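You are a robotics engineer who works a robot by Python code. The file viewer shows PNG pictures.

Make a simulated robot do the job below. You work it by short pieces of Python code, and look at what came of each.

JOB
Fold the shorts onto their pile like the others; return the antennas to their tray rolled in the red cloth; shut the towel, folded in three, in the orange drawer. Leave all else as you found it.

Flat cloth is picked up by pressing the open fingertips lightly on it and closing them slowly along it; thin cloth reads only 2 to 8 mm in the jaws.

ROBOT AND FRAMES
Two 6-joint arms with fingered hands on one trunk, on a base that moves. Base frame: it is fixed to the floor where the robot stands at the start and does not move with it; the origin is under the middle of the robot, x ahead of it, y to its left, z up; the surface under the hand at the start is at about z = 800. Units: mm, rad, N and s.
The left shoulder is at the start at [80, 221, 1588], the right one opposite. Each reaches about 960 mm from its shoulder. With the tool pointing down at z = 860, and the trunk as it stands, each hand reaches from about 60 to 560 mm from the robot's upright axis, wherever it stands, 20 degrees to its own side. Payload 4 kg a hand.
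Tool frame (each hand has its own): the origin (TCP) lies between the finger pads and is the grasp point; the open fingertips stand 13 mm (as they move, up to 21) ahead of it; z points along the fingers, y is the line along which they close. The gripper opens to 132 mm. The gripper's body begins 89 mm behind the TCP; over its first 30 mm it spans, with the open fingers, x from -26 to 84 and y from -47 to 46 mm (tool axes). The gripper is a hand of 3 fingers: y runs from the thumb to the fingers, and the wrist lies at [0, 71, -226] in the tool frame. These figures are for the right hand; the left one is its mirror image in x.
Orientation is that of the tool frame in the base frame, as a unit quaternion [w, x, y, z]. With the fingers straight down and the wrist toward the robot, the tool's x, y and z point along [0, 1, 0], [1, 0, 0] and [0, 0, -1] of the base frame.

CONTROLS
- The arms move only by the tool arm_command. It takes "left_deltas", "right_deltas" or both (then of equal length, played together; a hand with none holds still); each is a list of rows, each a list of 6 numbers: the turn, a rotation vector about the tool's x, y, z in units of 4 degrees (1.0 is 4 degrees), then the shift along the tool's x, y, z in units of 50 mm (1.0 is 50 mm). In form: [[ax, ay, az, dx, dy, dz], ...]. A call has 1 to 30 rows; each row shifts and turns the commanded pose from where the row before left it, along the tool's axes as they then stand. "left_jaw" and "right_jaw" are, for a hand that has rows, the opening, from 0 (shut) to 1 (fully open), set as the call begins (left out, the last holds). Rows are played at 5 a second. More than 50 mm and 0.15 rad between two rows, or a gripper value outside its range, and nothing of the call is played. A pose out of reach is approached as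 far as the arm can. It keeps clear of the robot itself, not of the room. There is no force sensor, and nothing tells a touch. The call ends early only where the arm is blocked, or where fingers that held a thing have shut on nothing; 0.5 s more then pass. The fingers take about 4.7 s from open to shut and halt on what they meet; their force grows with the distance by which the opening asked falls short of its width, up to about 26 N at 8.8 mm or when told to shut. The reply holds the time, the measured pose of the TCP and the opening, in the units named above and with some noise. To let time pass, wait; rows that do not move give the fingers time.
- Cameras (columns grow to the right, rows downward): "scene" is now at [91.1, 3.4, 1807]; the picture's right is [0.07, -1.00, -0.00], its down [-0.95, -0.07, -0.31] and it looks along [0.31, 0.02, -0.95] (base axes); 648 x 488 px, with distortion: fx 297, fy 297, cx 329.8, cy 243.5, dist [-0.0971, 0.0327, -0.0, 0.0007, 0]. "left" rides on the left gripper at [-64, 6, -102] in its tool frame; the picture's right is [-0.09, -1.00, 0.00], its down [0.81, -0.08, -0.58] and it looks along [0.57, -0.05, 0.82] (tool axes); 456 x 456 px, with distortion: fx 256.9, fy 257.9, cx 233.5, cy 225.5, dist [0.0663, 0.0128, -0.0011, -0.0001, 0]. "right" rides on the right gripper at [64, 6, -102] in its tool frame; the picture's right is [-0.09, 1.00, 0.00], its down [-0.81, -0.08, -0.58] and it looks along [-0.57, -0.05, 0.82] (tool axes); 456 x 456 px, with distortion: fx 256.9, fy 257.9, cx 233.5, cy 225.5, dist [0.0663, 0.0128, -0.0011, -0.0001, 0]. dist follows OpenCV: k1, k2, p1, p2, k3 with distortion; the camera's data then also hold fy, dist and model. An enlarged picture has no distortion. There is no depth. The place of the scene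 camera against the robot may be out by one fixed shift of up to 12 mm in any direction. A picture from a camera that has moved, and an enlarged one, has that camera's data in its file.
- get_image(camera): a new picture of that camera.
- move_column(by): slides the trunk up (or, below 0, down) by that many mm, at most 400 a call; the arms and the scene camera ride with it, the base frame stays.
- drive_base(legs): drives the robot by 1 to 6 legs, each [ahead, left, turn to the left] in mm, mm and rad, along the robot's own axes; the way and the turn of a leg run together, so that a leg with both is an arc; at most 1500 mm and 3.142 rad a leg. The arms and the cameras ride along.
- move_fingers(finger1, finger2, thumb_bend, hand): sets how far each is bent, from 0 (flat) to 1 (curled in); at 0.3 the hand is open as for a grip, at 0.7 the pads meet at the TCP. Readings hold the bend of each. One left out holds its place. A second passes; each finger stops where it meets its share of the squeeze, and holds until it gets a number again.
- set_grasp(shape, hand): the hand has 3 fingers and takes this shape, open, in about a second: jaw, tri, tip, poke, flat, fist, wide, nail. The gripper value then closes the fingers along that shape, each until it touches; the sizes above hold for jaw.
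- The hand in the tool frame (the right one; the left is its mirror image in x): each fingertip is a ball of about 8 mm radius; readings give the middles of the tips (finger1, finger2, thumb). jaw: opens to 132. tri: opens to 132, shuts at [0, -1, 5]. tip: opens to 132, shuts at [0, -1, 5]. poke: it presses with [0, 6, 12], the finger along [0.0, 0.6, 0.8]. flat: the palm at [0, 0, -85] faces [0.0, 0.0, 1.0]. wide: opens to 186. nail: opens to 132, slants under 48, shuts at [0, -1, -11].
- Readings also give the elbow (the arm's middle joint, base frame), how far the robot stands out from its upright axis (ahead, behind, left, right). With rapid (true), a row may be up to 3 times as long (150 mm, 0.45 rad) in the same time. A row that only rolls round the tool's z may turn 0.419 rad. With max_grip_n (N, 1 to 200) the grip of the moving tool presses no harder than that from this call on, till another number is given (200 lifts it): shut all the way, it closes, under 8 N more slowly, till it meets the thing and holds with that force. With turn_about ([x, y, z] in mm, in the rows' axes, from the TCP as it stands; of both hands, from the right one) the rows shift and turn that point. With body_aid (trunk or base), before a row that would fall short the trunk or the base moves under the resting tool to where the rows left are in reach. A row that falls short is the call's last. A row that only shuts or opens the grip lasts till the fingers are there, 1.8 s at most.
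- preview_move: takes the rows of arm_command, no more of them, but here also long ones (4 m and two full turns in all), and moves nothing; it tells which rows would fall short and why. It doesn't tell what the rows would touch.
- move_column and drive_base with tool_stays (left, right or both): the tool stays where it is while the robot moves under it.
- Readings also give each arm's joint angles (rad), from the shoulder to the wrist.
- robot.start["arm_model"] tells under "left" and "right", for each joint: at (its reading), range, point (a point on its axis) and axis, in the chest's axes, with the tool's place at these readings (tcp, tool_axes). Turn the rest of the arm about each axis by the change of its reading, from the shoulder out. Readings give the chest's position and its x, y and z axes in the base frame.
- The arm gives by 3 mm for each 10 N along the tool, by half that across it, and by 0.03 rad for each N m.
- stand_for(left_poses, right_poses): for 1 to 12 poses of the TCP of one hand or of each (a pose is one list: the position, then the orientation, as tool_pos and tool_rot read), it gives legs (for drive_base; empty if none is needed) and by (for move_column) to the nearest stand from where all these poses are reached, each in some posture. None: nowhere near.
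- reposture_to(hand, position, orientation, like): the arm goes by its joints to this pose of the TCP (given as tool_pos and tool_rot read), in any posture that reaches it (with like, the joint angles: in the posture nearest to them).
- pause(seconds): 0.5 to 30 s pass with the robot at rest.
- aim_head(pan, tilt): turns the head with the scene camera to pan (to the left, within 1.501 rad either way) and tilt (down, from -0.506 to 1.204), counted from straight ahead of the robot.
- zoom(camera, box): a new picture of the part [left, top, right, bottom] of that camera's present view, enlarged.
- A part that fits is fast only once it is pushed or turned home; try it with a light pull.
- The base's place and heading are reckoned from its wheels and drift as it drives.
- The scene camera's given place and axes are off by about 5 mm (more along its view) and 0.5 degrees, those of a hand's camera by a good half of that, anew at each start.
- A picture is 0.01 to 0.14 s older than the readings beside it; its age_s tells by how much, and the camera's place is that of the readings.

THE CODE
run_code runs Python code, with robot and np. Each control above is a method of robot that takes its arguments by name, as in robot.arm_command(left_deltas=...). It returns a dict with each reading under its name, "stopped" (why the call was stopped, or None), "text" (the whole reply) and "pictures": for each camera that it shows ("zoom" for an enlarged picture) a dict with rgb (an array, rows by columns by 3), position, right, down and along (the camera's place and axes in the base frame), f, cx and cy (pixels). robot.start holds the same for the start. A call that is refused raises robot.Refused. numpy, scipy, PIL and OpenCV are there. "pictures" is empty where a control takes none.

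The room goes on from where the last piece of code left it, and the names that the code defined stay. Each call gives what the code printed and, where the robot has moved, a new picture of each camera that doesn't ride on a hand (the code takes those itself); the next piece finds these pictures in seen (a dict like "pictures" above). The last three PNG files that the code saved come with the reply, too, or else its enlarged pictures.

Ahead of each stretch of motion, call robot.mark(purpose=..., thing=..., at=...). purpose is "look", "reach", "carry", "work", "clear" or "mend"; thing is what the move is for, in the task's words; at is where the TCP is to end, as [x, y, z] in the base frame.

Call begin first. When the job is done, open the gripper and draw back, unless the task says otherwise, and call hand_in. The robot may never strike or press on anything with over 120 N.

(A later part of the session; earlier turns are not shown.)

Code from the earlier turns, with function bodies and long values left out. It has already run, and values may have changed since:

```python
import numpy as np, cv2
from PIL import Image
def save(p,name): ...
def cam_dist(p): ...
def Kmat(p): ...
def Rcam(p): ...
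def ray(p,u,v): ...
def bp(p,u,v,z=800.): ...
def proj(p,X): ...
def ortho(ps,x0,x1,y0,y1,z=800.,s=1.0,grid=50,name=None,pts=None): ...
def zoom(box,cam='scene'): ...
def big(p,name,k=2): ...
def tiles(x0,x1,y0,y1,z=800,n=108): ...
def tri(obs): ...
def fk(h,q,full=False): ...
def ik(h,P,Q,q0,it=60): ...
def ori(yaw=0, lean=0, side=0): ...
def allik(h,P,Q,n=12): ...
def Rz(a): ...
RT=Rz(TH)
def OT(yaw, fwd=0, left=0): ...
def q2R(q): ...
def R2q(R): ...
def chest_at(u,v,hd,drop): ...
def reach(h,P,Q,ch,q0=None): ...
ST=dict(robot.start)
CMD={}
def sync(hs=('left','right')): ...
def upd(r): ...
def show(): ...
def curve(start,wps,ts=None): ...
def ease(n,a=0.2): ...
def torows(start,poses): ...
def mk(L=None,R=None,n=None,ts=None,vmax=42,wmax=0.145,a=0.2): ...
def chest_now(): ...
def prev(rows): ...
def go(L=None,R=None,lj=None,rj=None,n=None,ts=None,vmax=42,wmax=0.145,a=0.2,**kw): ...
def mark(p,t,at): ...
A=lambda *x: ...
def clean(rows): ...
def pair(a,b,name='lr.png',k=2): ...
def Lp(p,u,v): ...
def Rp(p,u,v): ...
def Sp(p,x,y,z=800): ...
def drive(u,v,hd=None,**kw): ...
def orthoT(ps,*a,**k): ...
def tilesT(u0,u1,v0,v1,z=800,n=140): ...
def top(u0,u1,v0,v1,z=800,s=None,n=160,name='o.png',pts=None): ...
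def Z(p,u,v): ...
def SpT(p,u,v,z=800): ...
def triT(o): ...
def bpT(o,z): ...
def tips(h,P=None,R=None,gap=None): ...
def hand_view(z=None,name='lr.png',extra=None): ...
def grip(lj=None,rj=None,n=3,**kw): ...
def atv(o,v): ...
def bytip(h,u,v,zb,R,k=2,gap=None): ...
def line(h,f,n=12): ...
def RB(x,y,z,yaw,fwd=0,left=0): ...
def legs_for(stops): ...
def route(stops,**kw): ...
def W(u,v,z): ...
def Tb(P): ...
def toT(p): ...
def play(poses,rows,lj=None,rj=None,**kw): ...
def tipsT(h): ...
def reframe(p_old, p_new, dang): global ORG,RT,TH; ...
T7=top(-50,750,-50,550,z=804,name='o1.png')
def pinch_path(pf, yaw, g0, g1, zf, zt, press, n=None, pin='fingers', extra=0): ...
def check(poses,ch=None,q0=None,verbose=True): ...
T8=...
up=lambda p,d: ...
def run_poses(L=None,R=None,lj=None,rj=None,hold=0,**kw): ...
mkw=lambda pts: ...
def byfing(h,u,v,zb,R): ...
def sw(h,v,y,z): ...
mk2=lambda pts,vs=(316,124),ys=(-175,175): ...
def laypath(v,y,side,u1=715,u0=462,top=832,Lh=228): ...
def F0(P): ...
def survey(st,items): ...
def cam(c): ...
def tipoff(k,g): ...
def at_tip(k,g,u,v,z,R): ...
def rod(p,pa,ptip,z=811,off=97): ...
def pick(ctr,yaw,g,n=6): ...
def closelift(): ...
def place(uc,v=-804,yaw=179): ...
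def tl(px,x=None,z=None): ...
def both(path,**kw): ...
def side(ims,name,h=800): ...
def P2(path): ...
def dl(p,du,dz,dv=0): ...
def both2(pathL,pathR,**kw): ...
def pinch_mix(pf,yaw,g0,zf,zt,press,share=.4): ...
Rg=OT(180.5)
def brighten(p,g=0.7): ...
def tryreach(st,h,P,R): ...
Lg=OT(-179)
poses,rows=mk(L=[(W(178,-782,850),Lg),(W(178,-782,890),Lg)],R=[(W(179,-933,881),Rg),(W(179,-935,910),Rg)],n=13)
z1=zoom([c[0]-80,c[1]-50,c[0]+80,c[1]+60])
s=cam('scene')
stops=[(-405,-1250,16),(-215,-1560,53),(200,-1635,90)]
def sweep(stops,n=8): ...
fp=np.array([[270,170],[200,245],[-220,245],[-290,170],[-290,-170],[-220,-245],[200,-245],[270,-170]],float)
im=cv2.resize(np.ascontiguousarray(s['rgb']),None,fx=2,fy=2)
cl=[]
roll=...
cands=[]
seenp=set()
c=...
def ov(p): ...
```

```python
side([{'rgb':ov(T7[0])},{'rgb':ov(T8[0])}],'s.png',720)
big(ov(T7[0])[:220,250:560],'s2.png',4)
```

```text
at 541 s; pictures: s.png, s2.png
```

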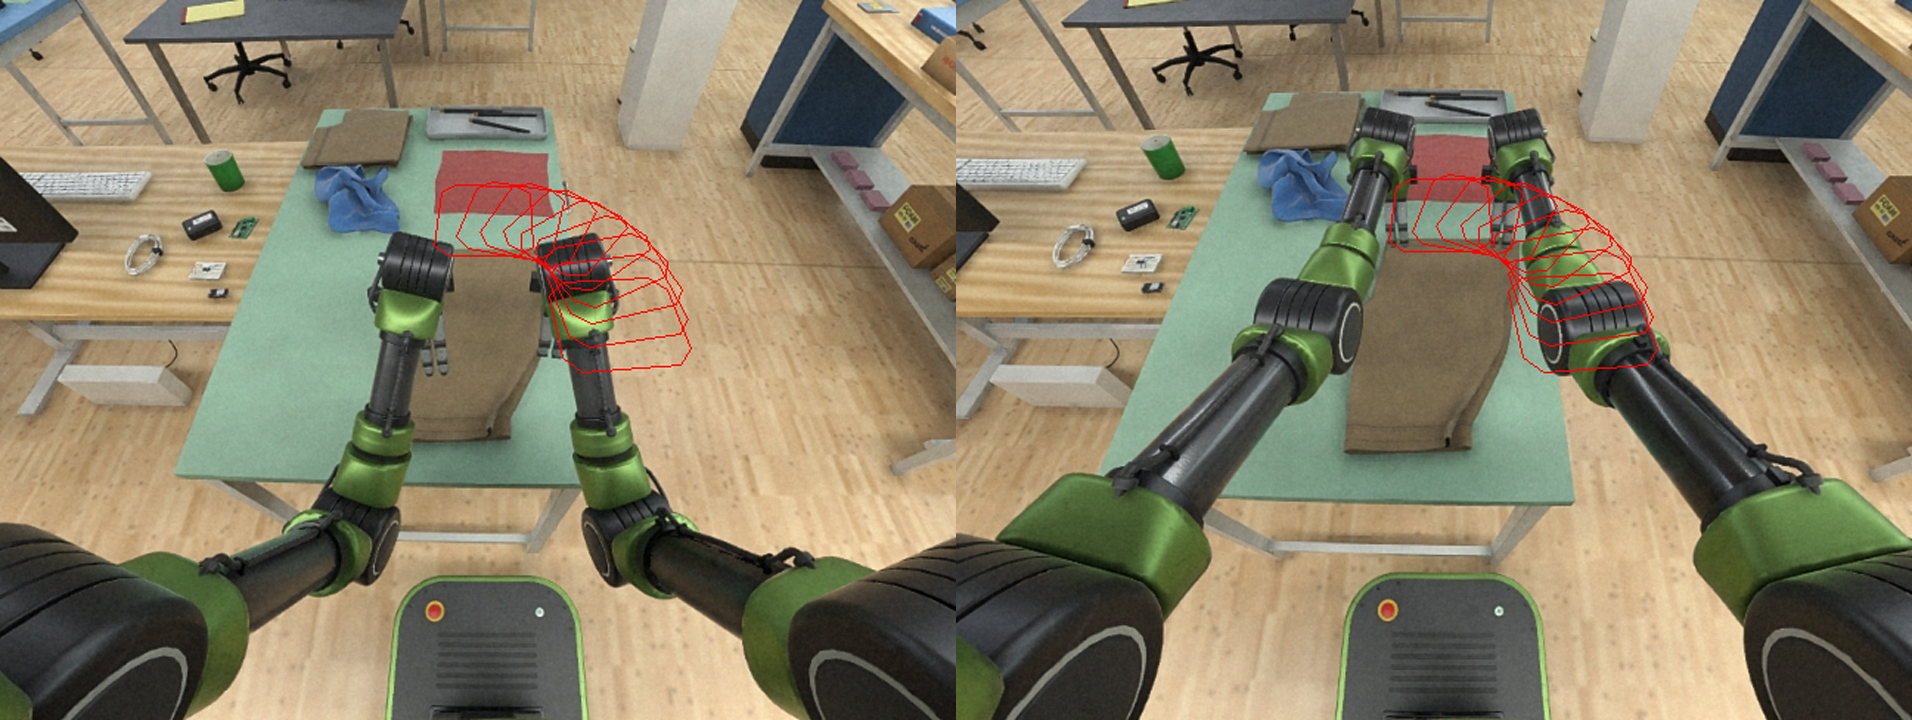

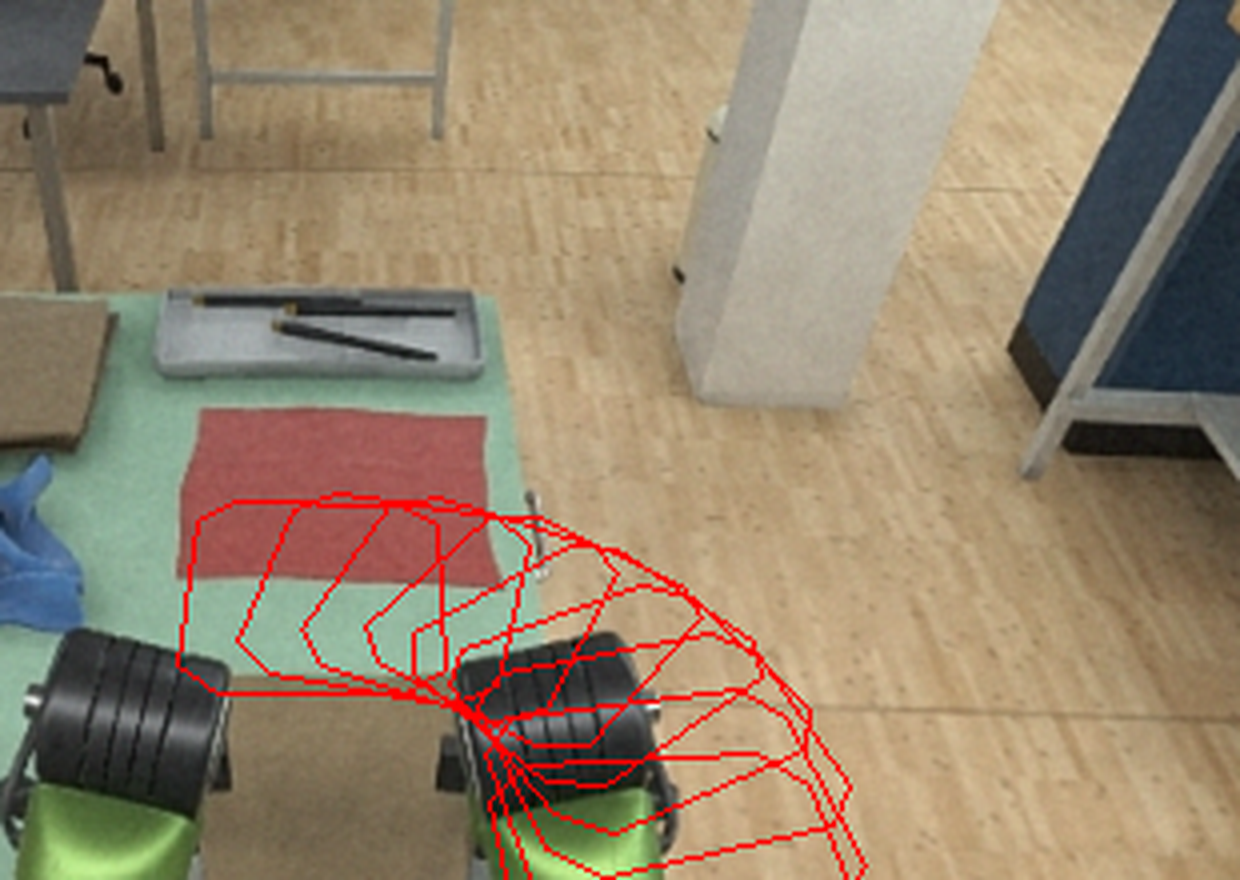

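```python
mark('carry','antennas rolled in the red cloth',W(207,-1093,890))
upd(robot.aim_head(pan=0.0,tilt=1.0))
route([(-405,-1250,16),(-215,-1560,53),(215,-1630,90)])
show()
pl,pr=hand_view(805,'hv.png')
t=top(-60,480,-1280,-940,z=812,s=2.2,name='o.png')
```

```text
[[-9.8250e+01 -4.0205e+02  2.8000e-01]
 [-1.9340e+01 -3.6948e+02  6.5000e-01]
 [ 7.1290e+01 -4.3755e+02  6.5000e-01]]
base T [  212. -1624.] hd 91.4
left T [  138.5 -1082.3   890.1] y [ 0.05 -1.    0.  ] z [ 0.01 -0.   -1.  ] gap 0.0 q [-0.4   0.12  0.    1.76 -0.28 -1.24 -2.72] tips [[-11.6, 7.7, 6.5], [11.3, 6.9, 6.9], [0.5, -5.7, 4.7]]
right T [  293.4 -1076.5   909.8] y [ 0.03 -1.   -0.  ] z [ 0.  0. -1.] gap 8.4 q [-0.31  0.1   0.    1.84 -0.2  -1.27 -2.85] tips [[11.8, 9.5, 4.0], [-11.8, 11.3, 4.0], [0.3, -6.2, 0.9]]
base T [  212. -1624.] hd 91.4 chest z 1417.0 t 584.8 stopped None
at 585 s; pictures: scene, hv.png, o.png
```

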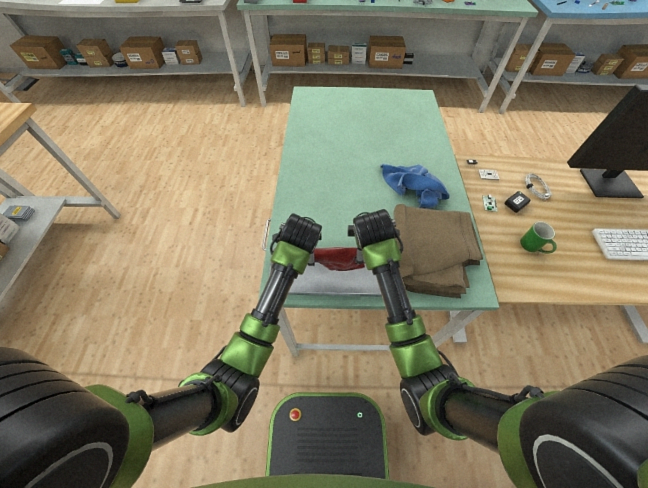

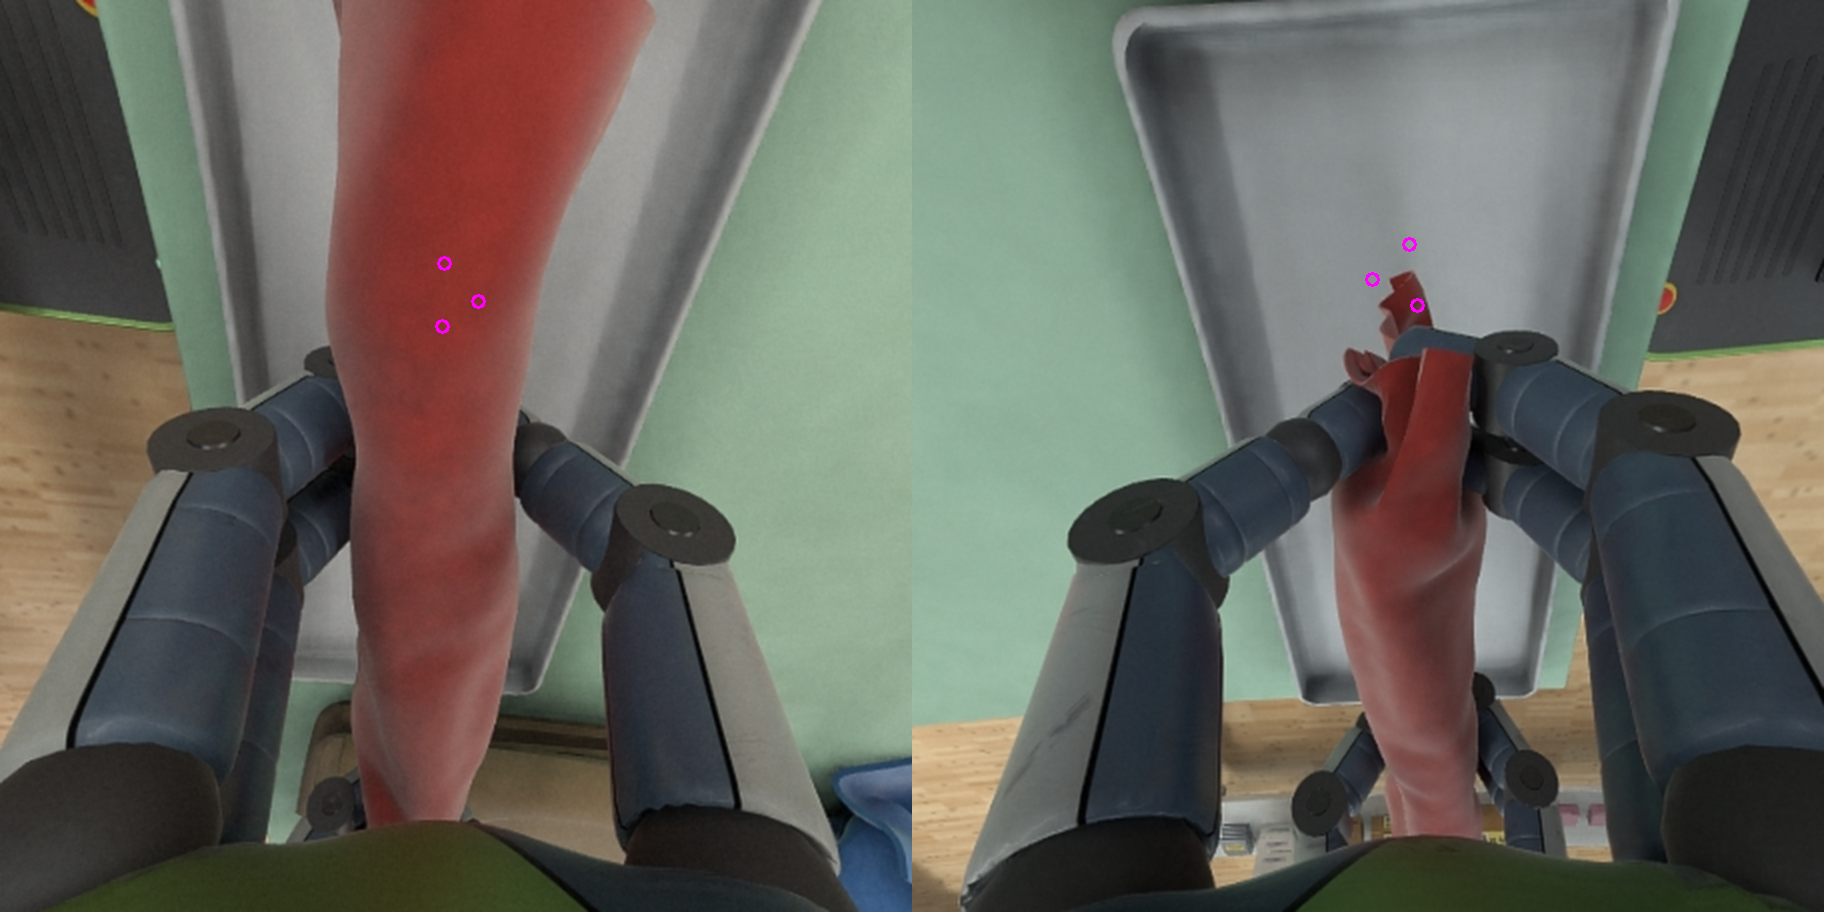

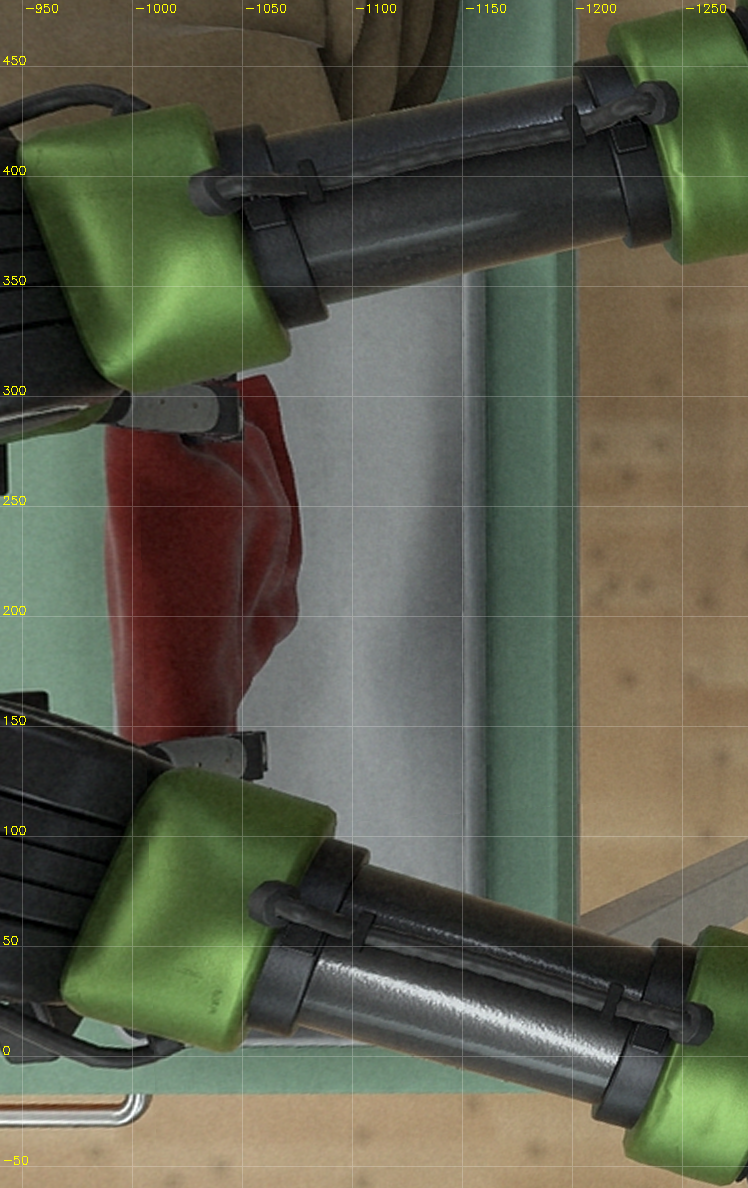

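```python
print('R rim',[bpT(Rp(pr,x,y),822)[:2] for x,y in [(1120,50),(1170,220),(1232,440),(1302,700),(1533,695),(1600,370),(1670,30),(1250,2),(1450,-5)]])
print('L rim',[bpT(Lp(pl,x,y),822)[:2] for x,y in [(178,10),(210,200),(240,400),(815,5),(720,225),(625,460),(540,690),(320,680)]])
print('tail R',[bpT(Rp(pr,1405,272),z) for z in (840,855,870)])
s=t[0]
print('table corners',[bpT((s,x,y),801) for x,y in [(293,87),(433,89.5),(498.5,305),(260,303)]])
z1=zoom([270,215,400,310]); big(z1,'z.png',2)
```

```text
R rim [array([  364.3, -1003.8]), array([  321.4, -1003.7]), array([  231.9, -1003.8]), array([   23.4, -1005.2]), array([   22.4, -1158. ]), array([  256.7, -1160.2]), array([  358.7, -1157.9]), array([  372.7, -1042.7]), array([  371. , -1097.2])]
L rim [array([   74.9, -1160.4]), array([  115.2, -1160.6]), array([  182.8, -1160.6]), array([   53.4, -1008.8]), array([  100.6, -1008.9]), array([  189.4, -1008.6]), array([  359.3, -1006.3]), array([  366.4, -1134.9])]
tail R [array([  305.6, -1082.6,   840. ]), array([  309.8, -1082.2,   855. ]), array([  314.1, -1081.7,   870. ])]
table corners [array([-26.6,  18.3, 801. ]), array([722.9,  24.8, 801. ]), array([  722.1, -1179.8,   801. ]), array([  -12.4, -1187.3,   801. ])]
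at 585 s; pictures: z.png
```

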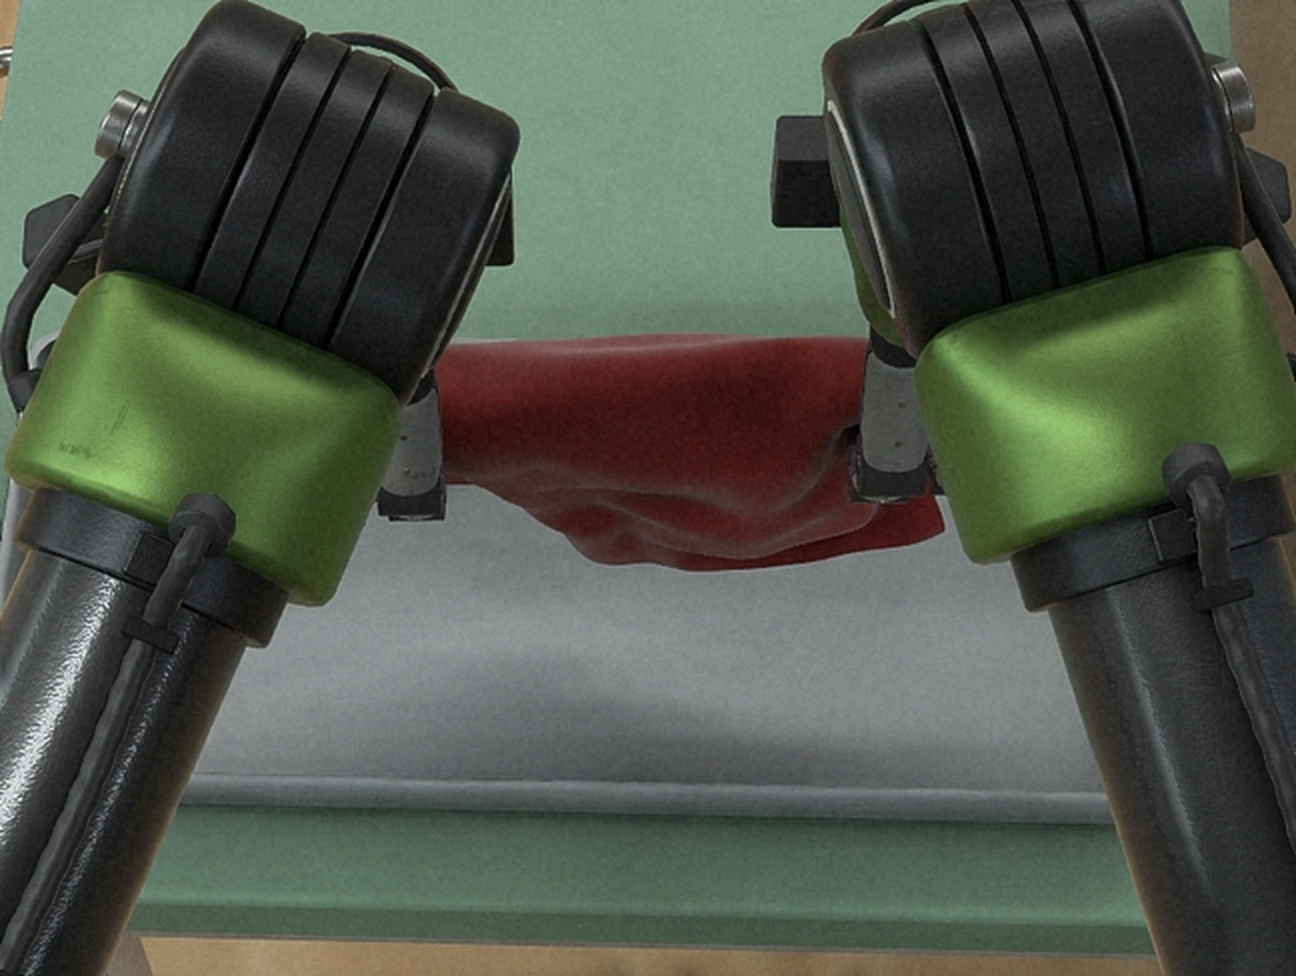

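```python
RL=CMD['left'][1]; RR=CMD['right'][1]
RL=OT(-89); RR=OT(270.5)
mark('carry','antennas rolled in the red cloth',W(147,-1090,823))
poses,rows=mk(L=[(W(146,-1056,868),RL),(W(147,-1057,852),RL),(W(147,-1074,834),RL),(W(147,-1089,822.5),RL)],
              R=[(W(301,-1056,886),RR),(W(302,-1057,868),RR),(W(302,-1074,848),RR),(W(302,-1089,835),RR)],n=20)
check(poses)
r=play(poses,rows,lj=0,rj=0)
pl,pr=hand_view(None,'hv.png')
z1=zoom([270,215,400,310]); big(z1,'z.png',2)
```

```text
left n 20 maxerr 0.1 bad [] margins [1.45 1.25 0.83 2.56 0.78 0.27] step 0.03 min|j6| 1.05 joint-table 248 end [-0.42  0.1   0.    1.58 -0.3  -1.05 -2.67]
right n 20 maxerr 0.1 bad [] margins [1.56 1.19 0.74 2.63 0.75 0.15] step 0.02 min|j6| 1.07 joint-table 244 end [-0.3   0.04  0.    1.69 -0.23 -1.07 -2.78]
arm-arm 155
left at [  147.5 -1089.    822.4] err [ 0.5  0.  -0.1] rot 0.004 gap 0.0
right at [  302.2 -1089.    835.1] err [ 0.2 -0.   0.1] rot 0.008 gap 8.4
at 590 s; pictures: scene, hv.png, z.png
```

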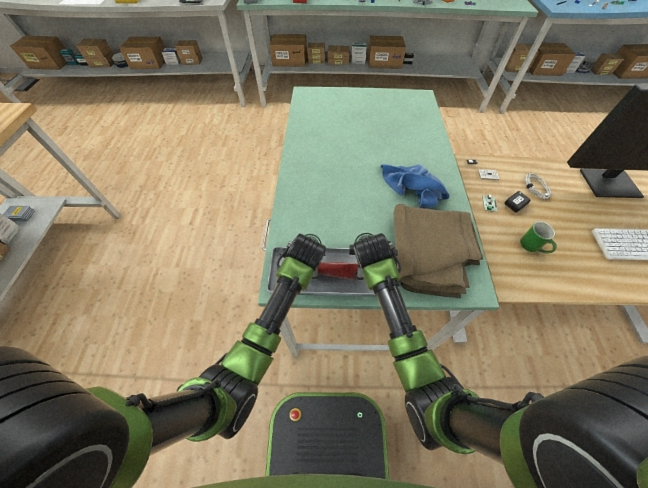

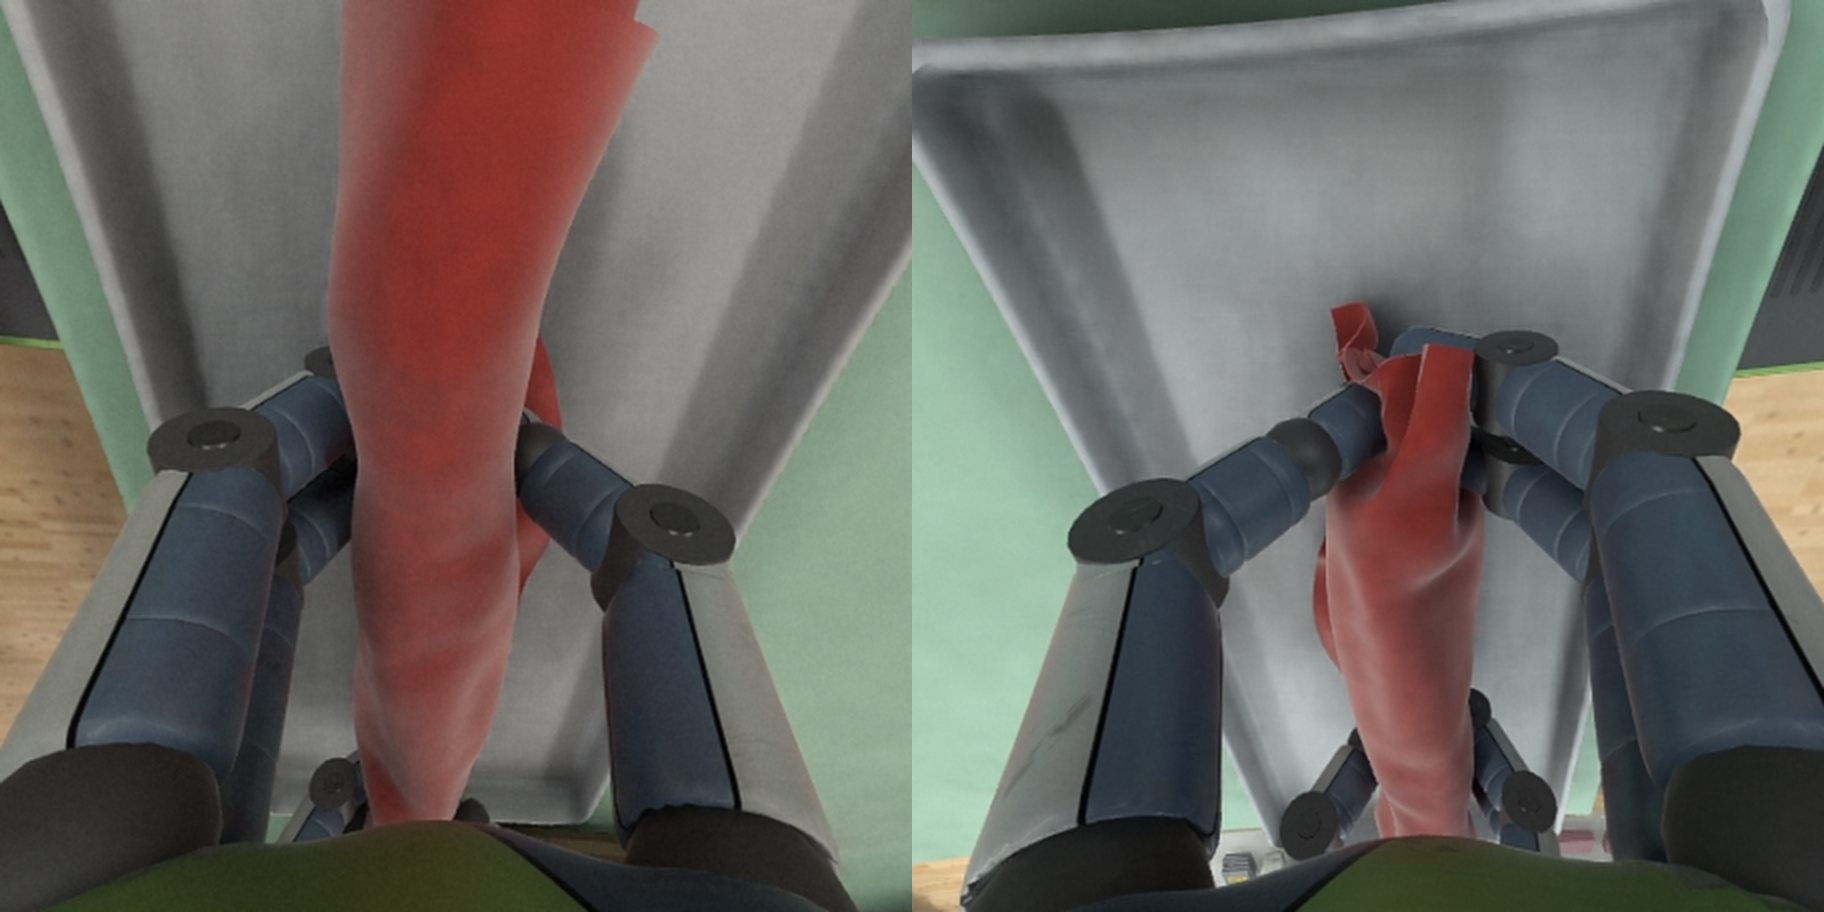

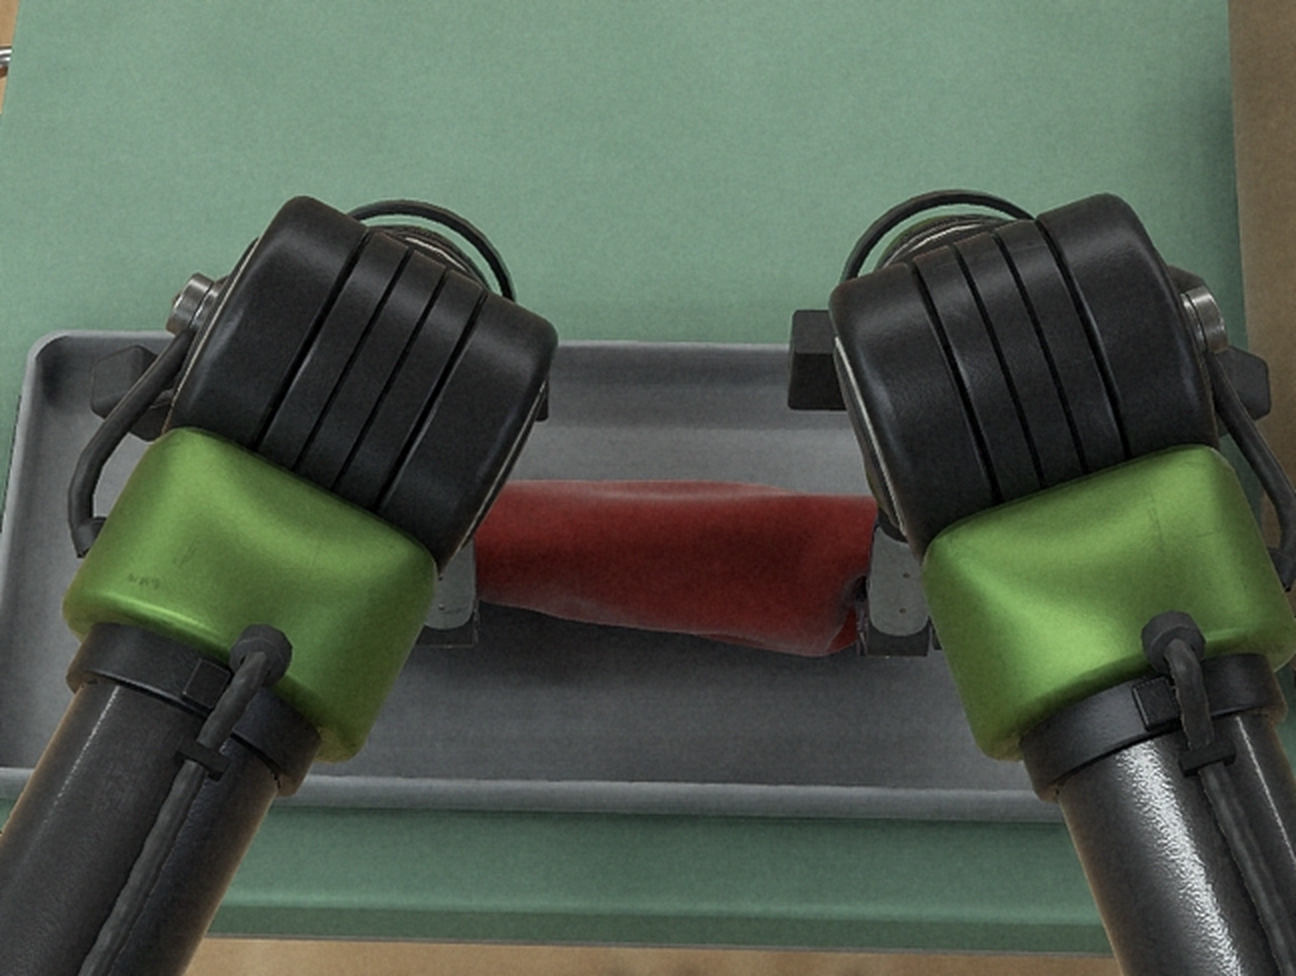

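```python
mark('clear','antennas rolled in the red cloth',W(147,-1089,900))
go(L=[(W(147,-1090,821.5),RL)],R=[(W(302,-1090,824),RR)],n=4,lj=20,rj=0)
grip(lj=66,n=1,max_grip_n=200)
pl,pr=hand_view(None,'hv0.png')
grip(rj=48,n=1,max_grip_n=200)
pl,pr=hand_view(None,'hv.png')
show()
```

```text
left at [  147.6 -1090.1   821.2] err [ 0.6 -0.1 -0.3] rot 0.004 gap 20.4
right at [  302.8 -1090.2   824.3] err [ 0.8 -0.2  0.3] rot 0.009 gap 8.4
left T [  147.6 -1090.1   821.3] y [ 0.01 -1.    0.  ] z [ 0. -0. -1.] gap 65.2 q [-0.42  0.09  0.    1.59 -0.3  -1.05 -2.67] tips [[-12.0, 40.9, 4.3], [12.2, 41.2, 5.8], [-0.3, -42.2, 3.5]]
right T [  302.8 -1090.1   824.4] y [ 0.02 -1.    0.  ] z [ 0. -0. -1.] gap 48.2 q [-0.3   0.03  0.    1.67 -0.23 -1.04 -2.78] tips [[11.7, 31.4, 5.2], [-12.6, 32.1, 5.0], [0.5, -33.4, 4.0]]
base T [  212. -1624.] hd 91.4 chest z 1417.0 t 593.5 stopped None
at 594 s; pictures: scene, hv0.png, hv.png
```

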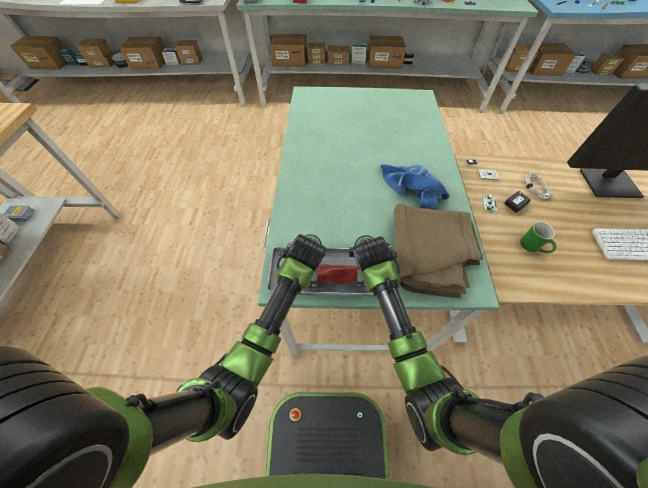

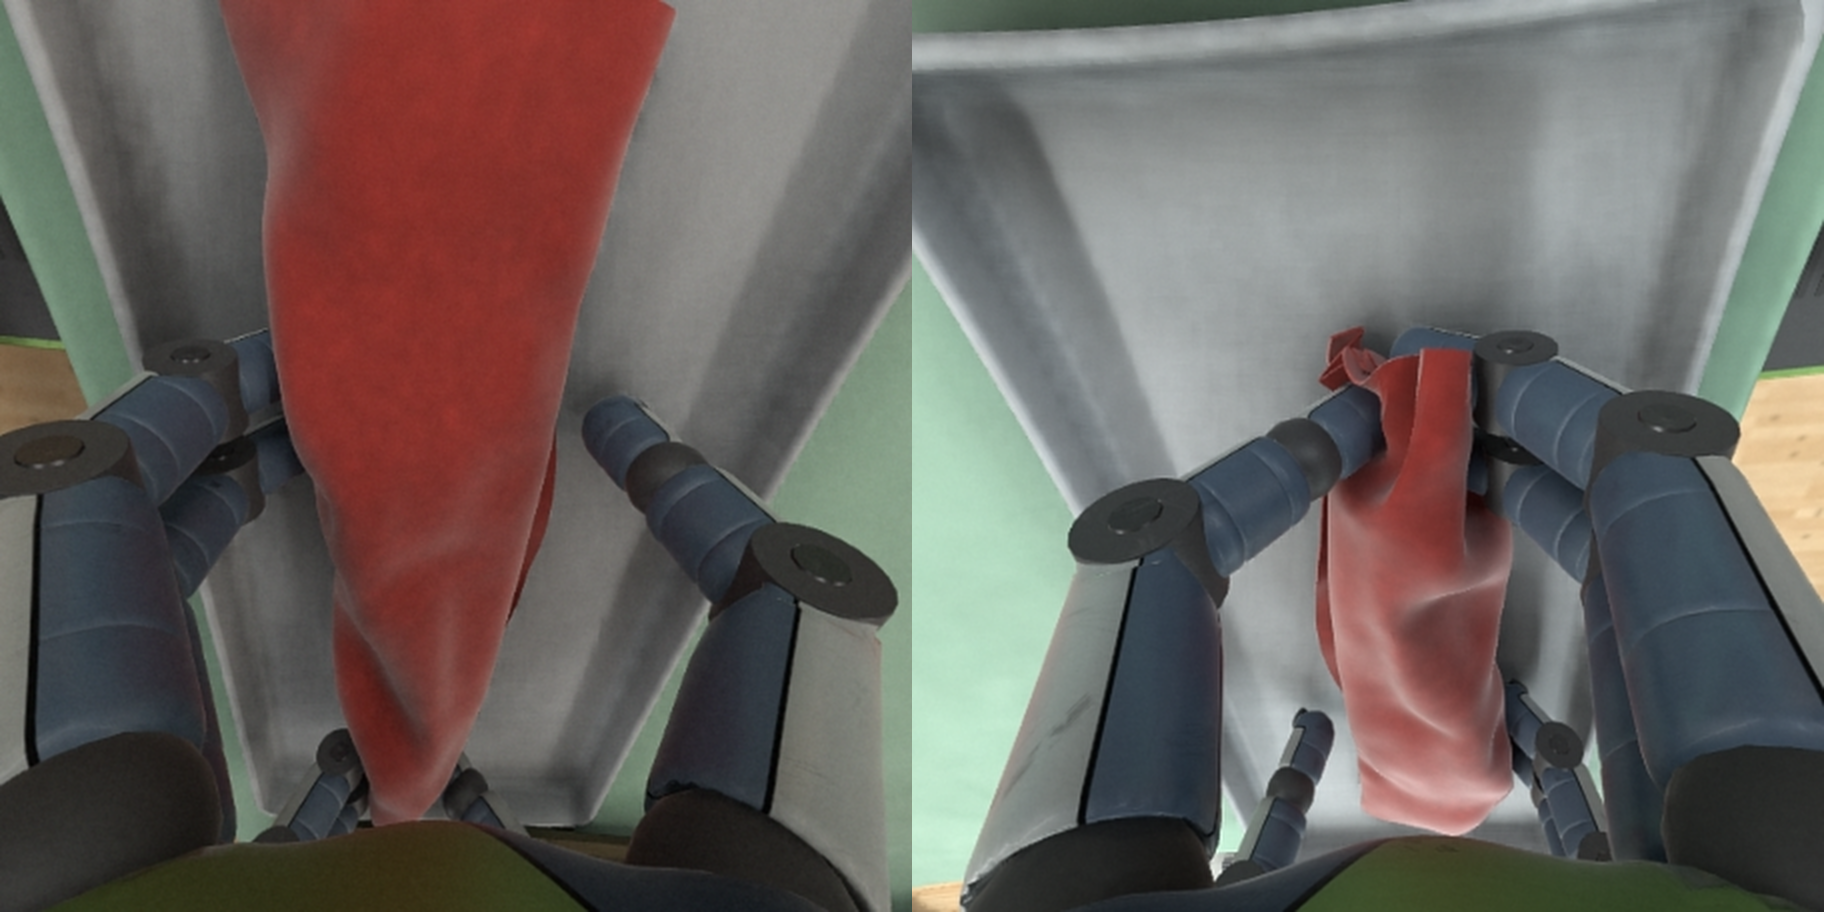

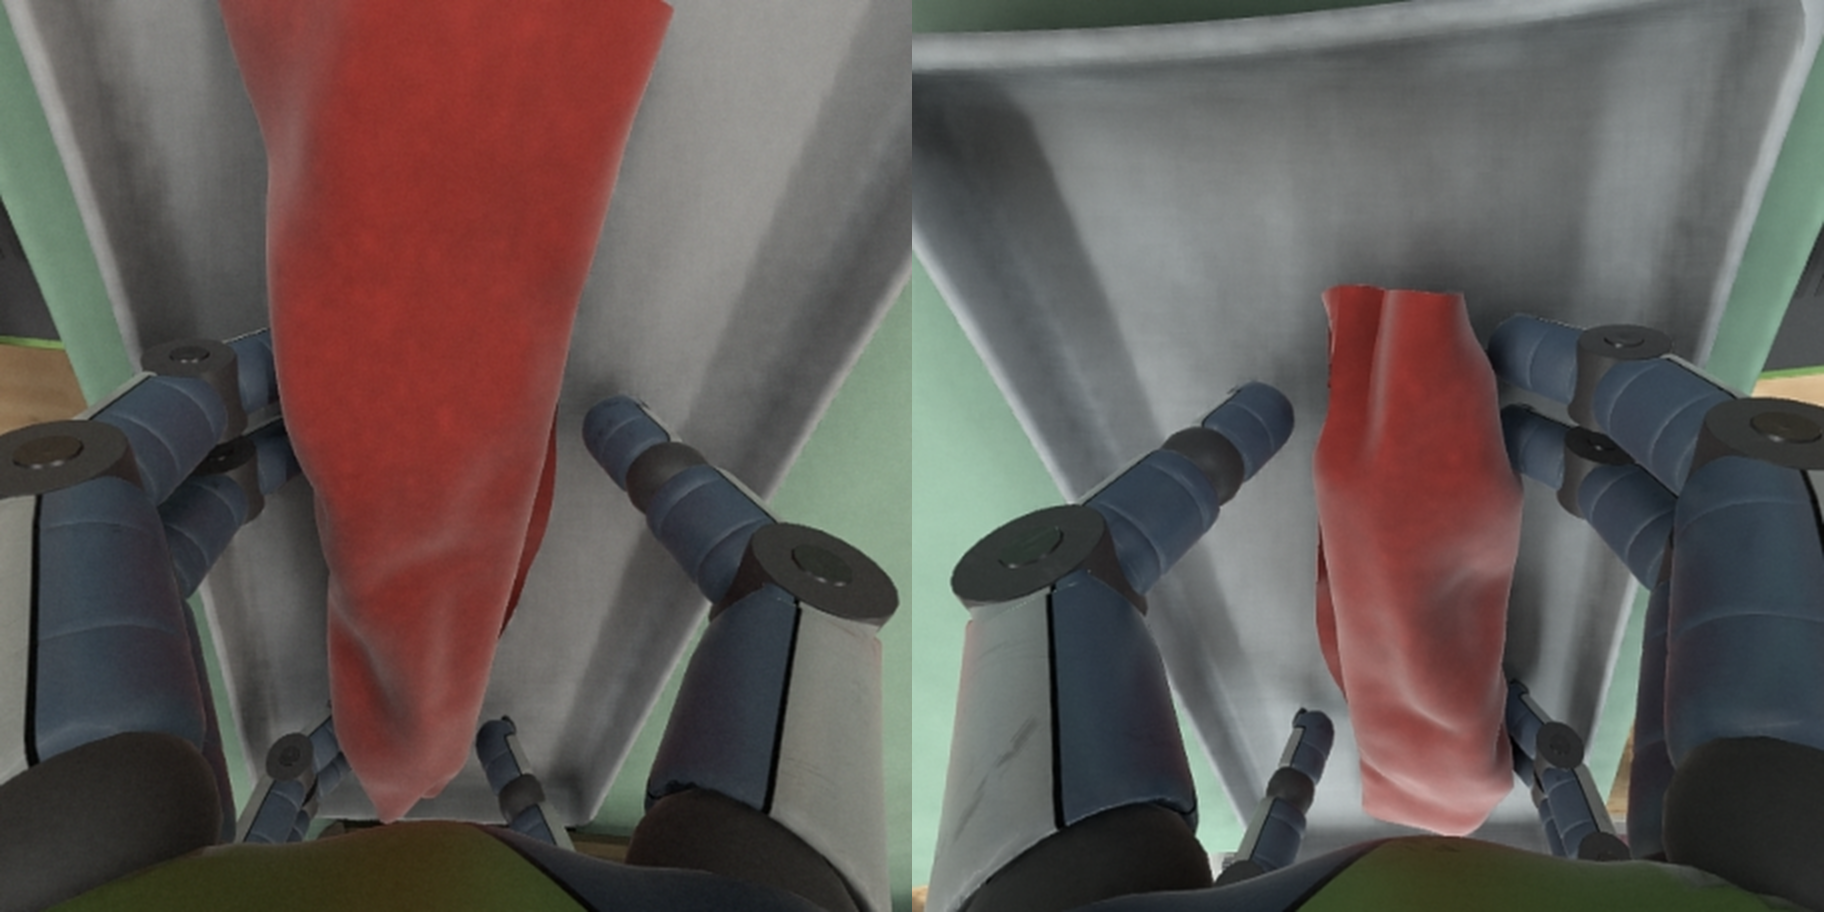

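```python
mark('clear','antennas rolled in the red cloth',W(20,-1090,960))
go(L=[(W(147,-1096,826),RL),(W(147,-1098,845),RL),(W(143,-1097,875),RL)],R=[(W(303,-1094,829),RR),(W(303,-1095,848),RR),(W(307,-1095,878),RR)],n=8,lj=80,rj=64)
poses,rows=mk(L=[(W(80,-1090,915),OT(-85)),(W(10,-1085,930),OT(-80))],R=[(W(345,-1090,915),OT(266)),(W(385,-1085,930),OT(262))])
check(poses); play(poses,rows,lj=80,rj=80)
pl,pr=hand_view(None,'hv.png')
z1=zoom([270,225,400,320]); big(z1,'z.png',2.5)
```

```text
left at [  143.6 -1097.3   874.8] err [ 0.6 -0.3 -0.2] rot 0.004 gap 79.2
right at [  308.2 -1095.1   877.7] err [ 1.2 -0.1 -0.3] rot 0.003 gap 63.3
left n 4 maxerr 0.0 bad [] margins [1.51 1.23 0.64 2.61 0.68 0.1 ] step 0.09 min|j6| 1.25 joint-table 247 end [-0.11  0.08  0.    1.92 -0.17 -1.33 -2.9 ]
right n 4 maxerr 0.0 bad [] margins [1.6  1.19 0.62 2.65 0.67 0.12] step 0.05 min|j6| 1.24 joint-table 244 end [-0.12  0.06  0.    1.95 -0.18 -1.33 -2.88]
arm-arm 198
left at [   10.  -1085.3   930.1] err [ 0.  -0.3  0.1] rot 0.005 gap 79.2
right at [  385.6 -1085.4   930.3] err [ 0.6 -0.4  0.3] rot 0.003 gap 78.7
at 597 s; pictures: scene, hv.png, z.png
```

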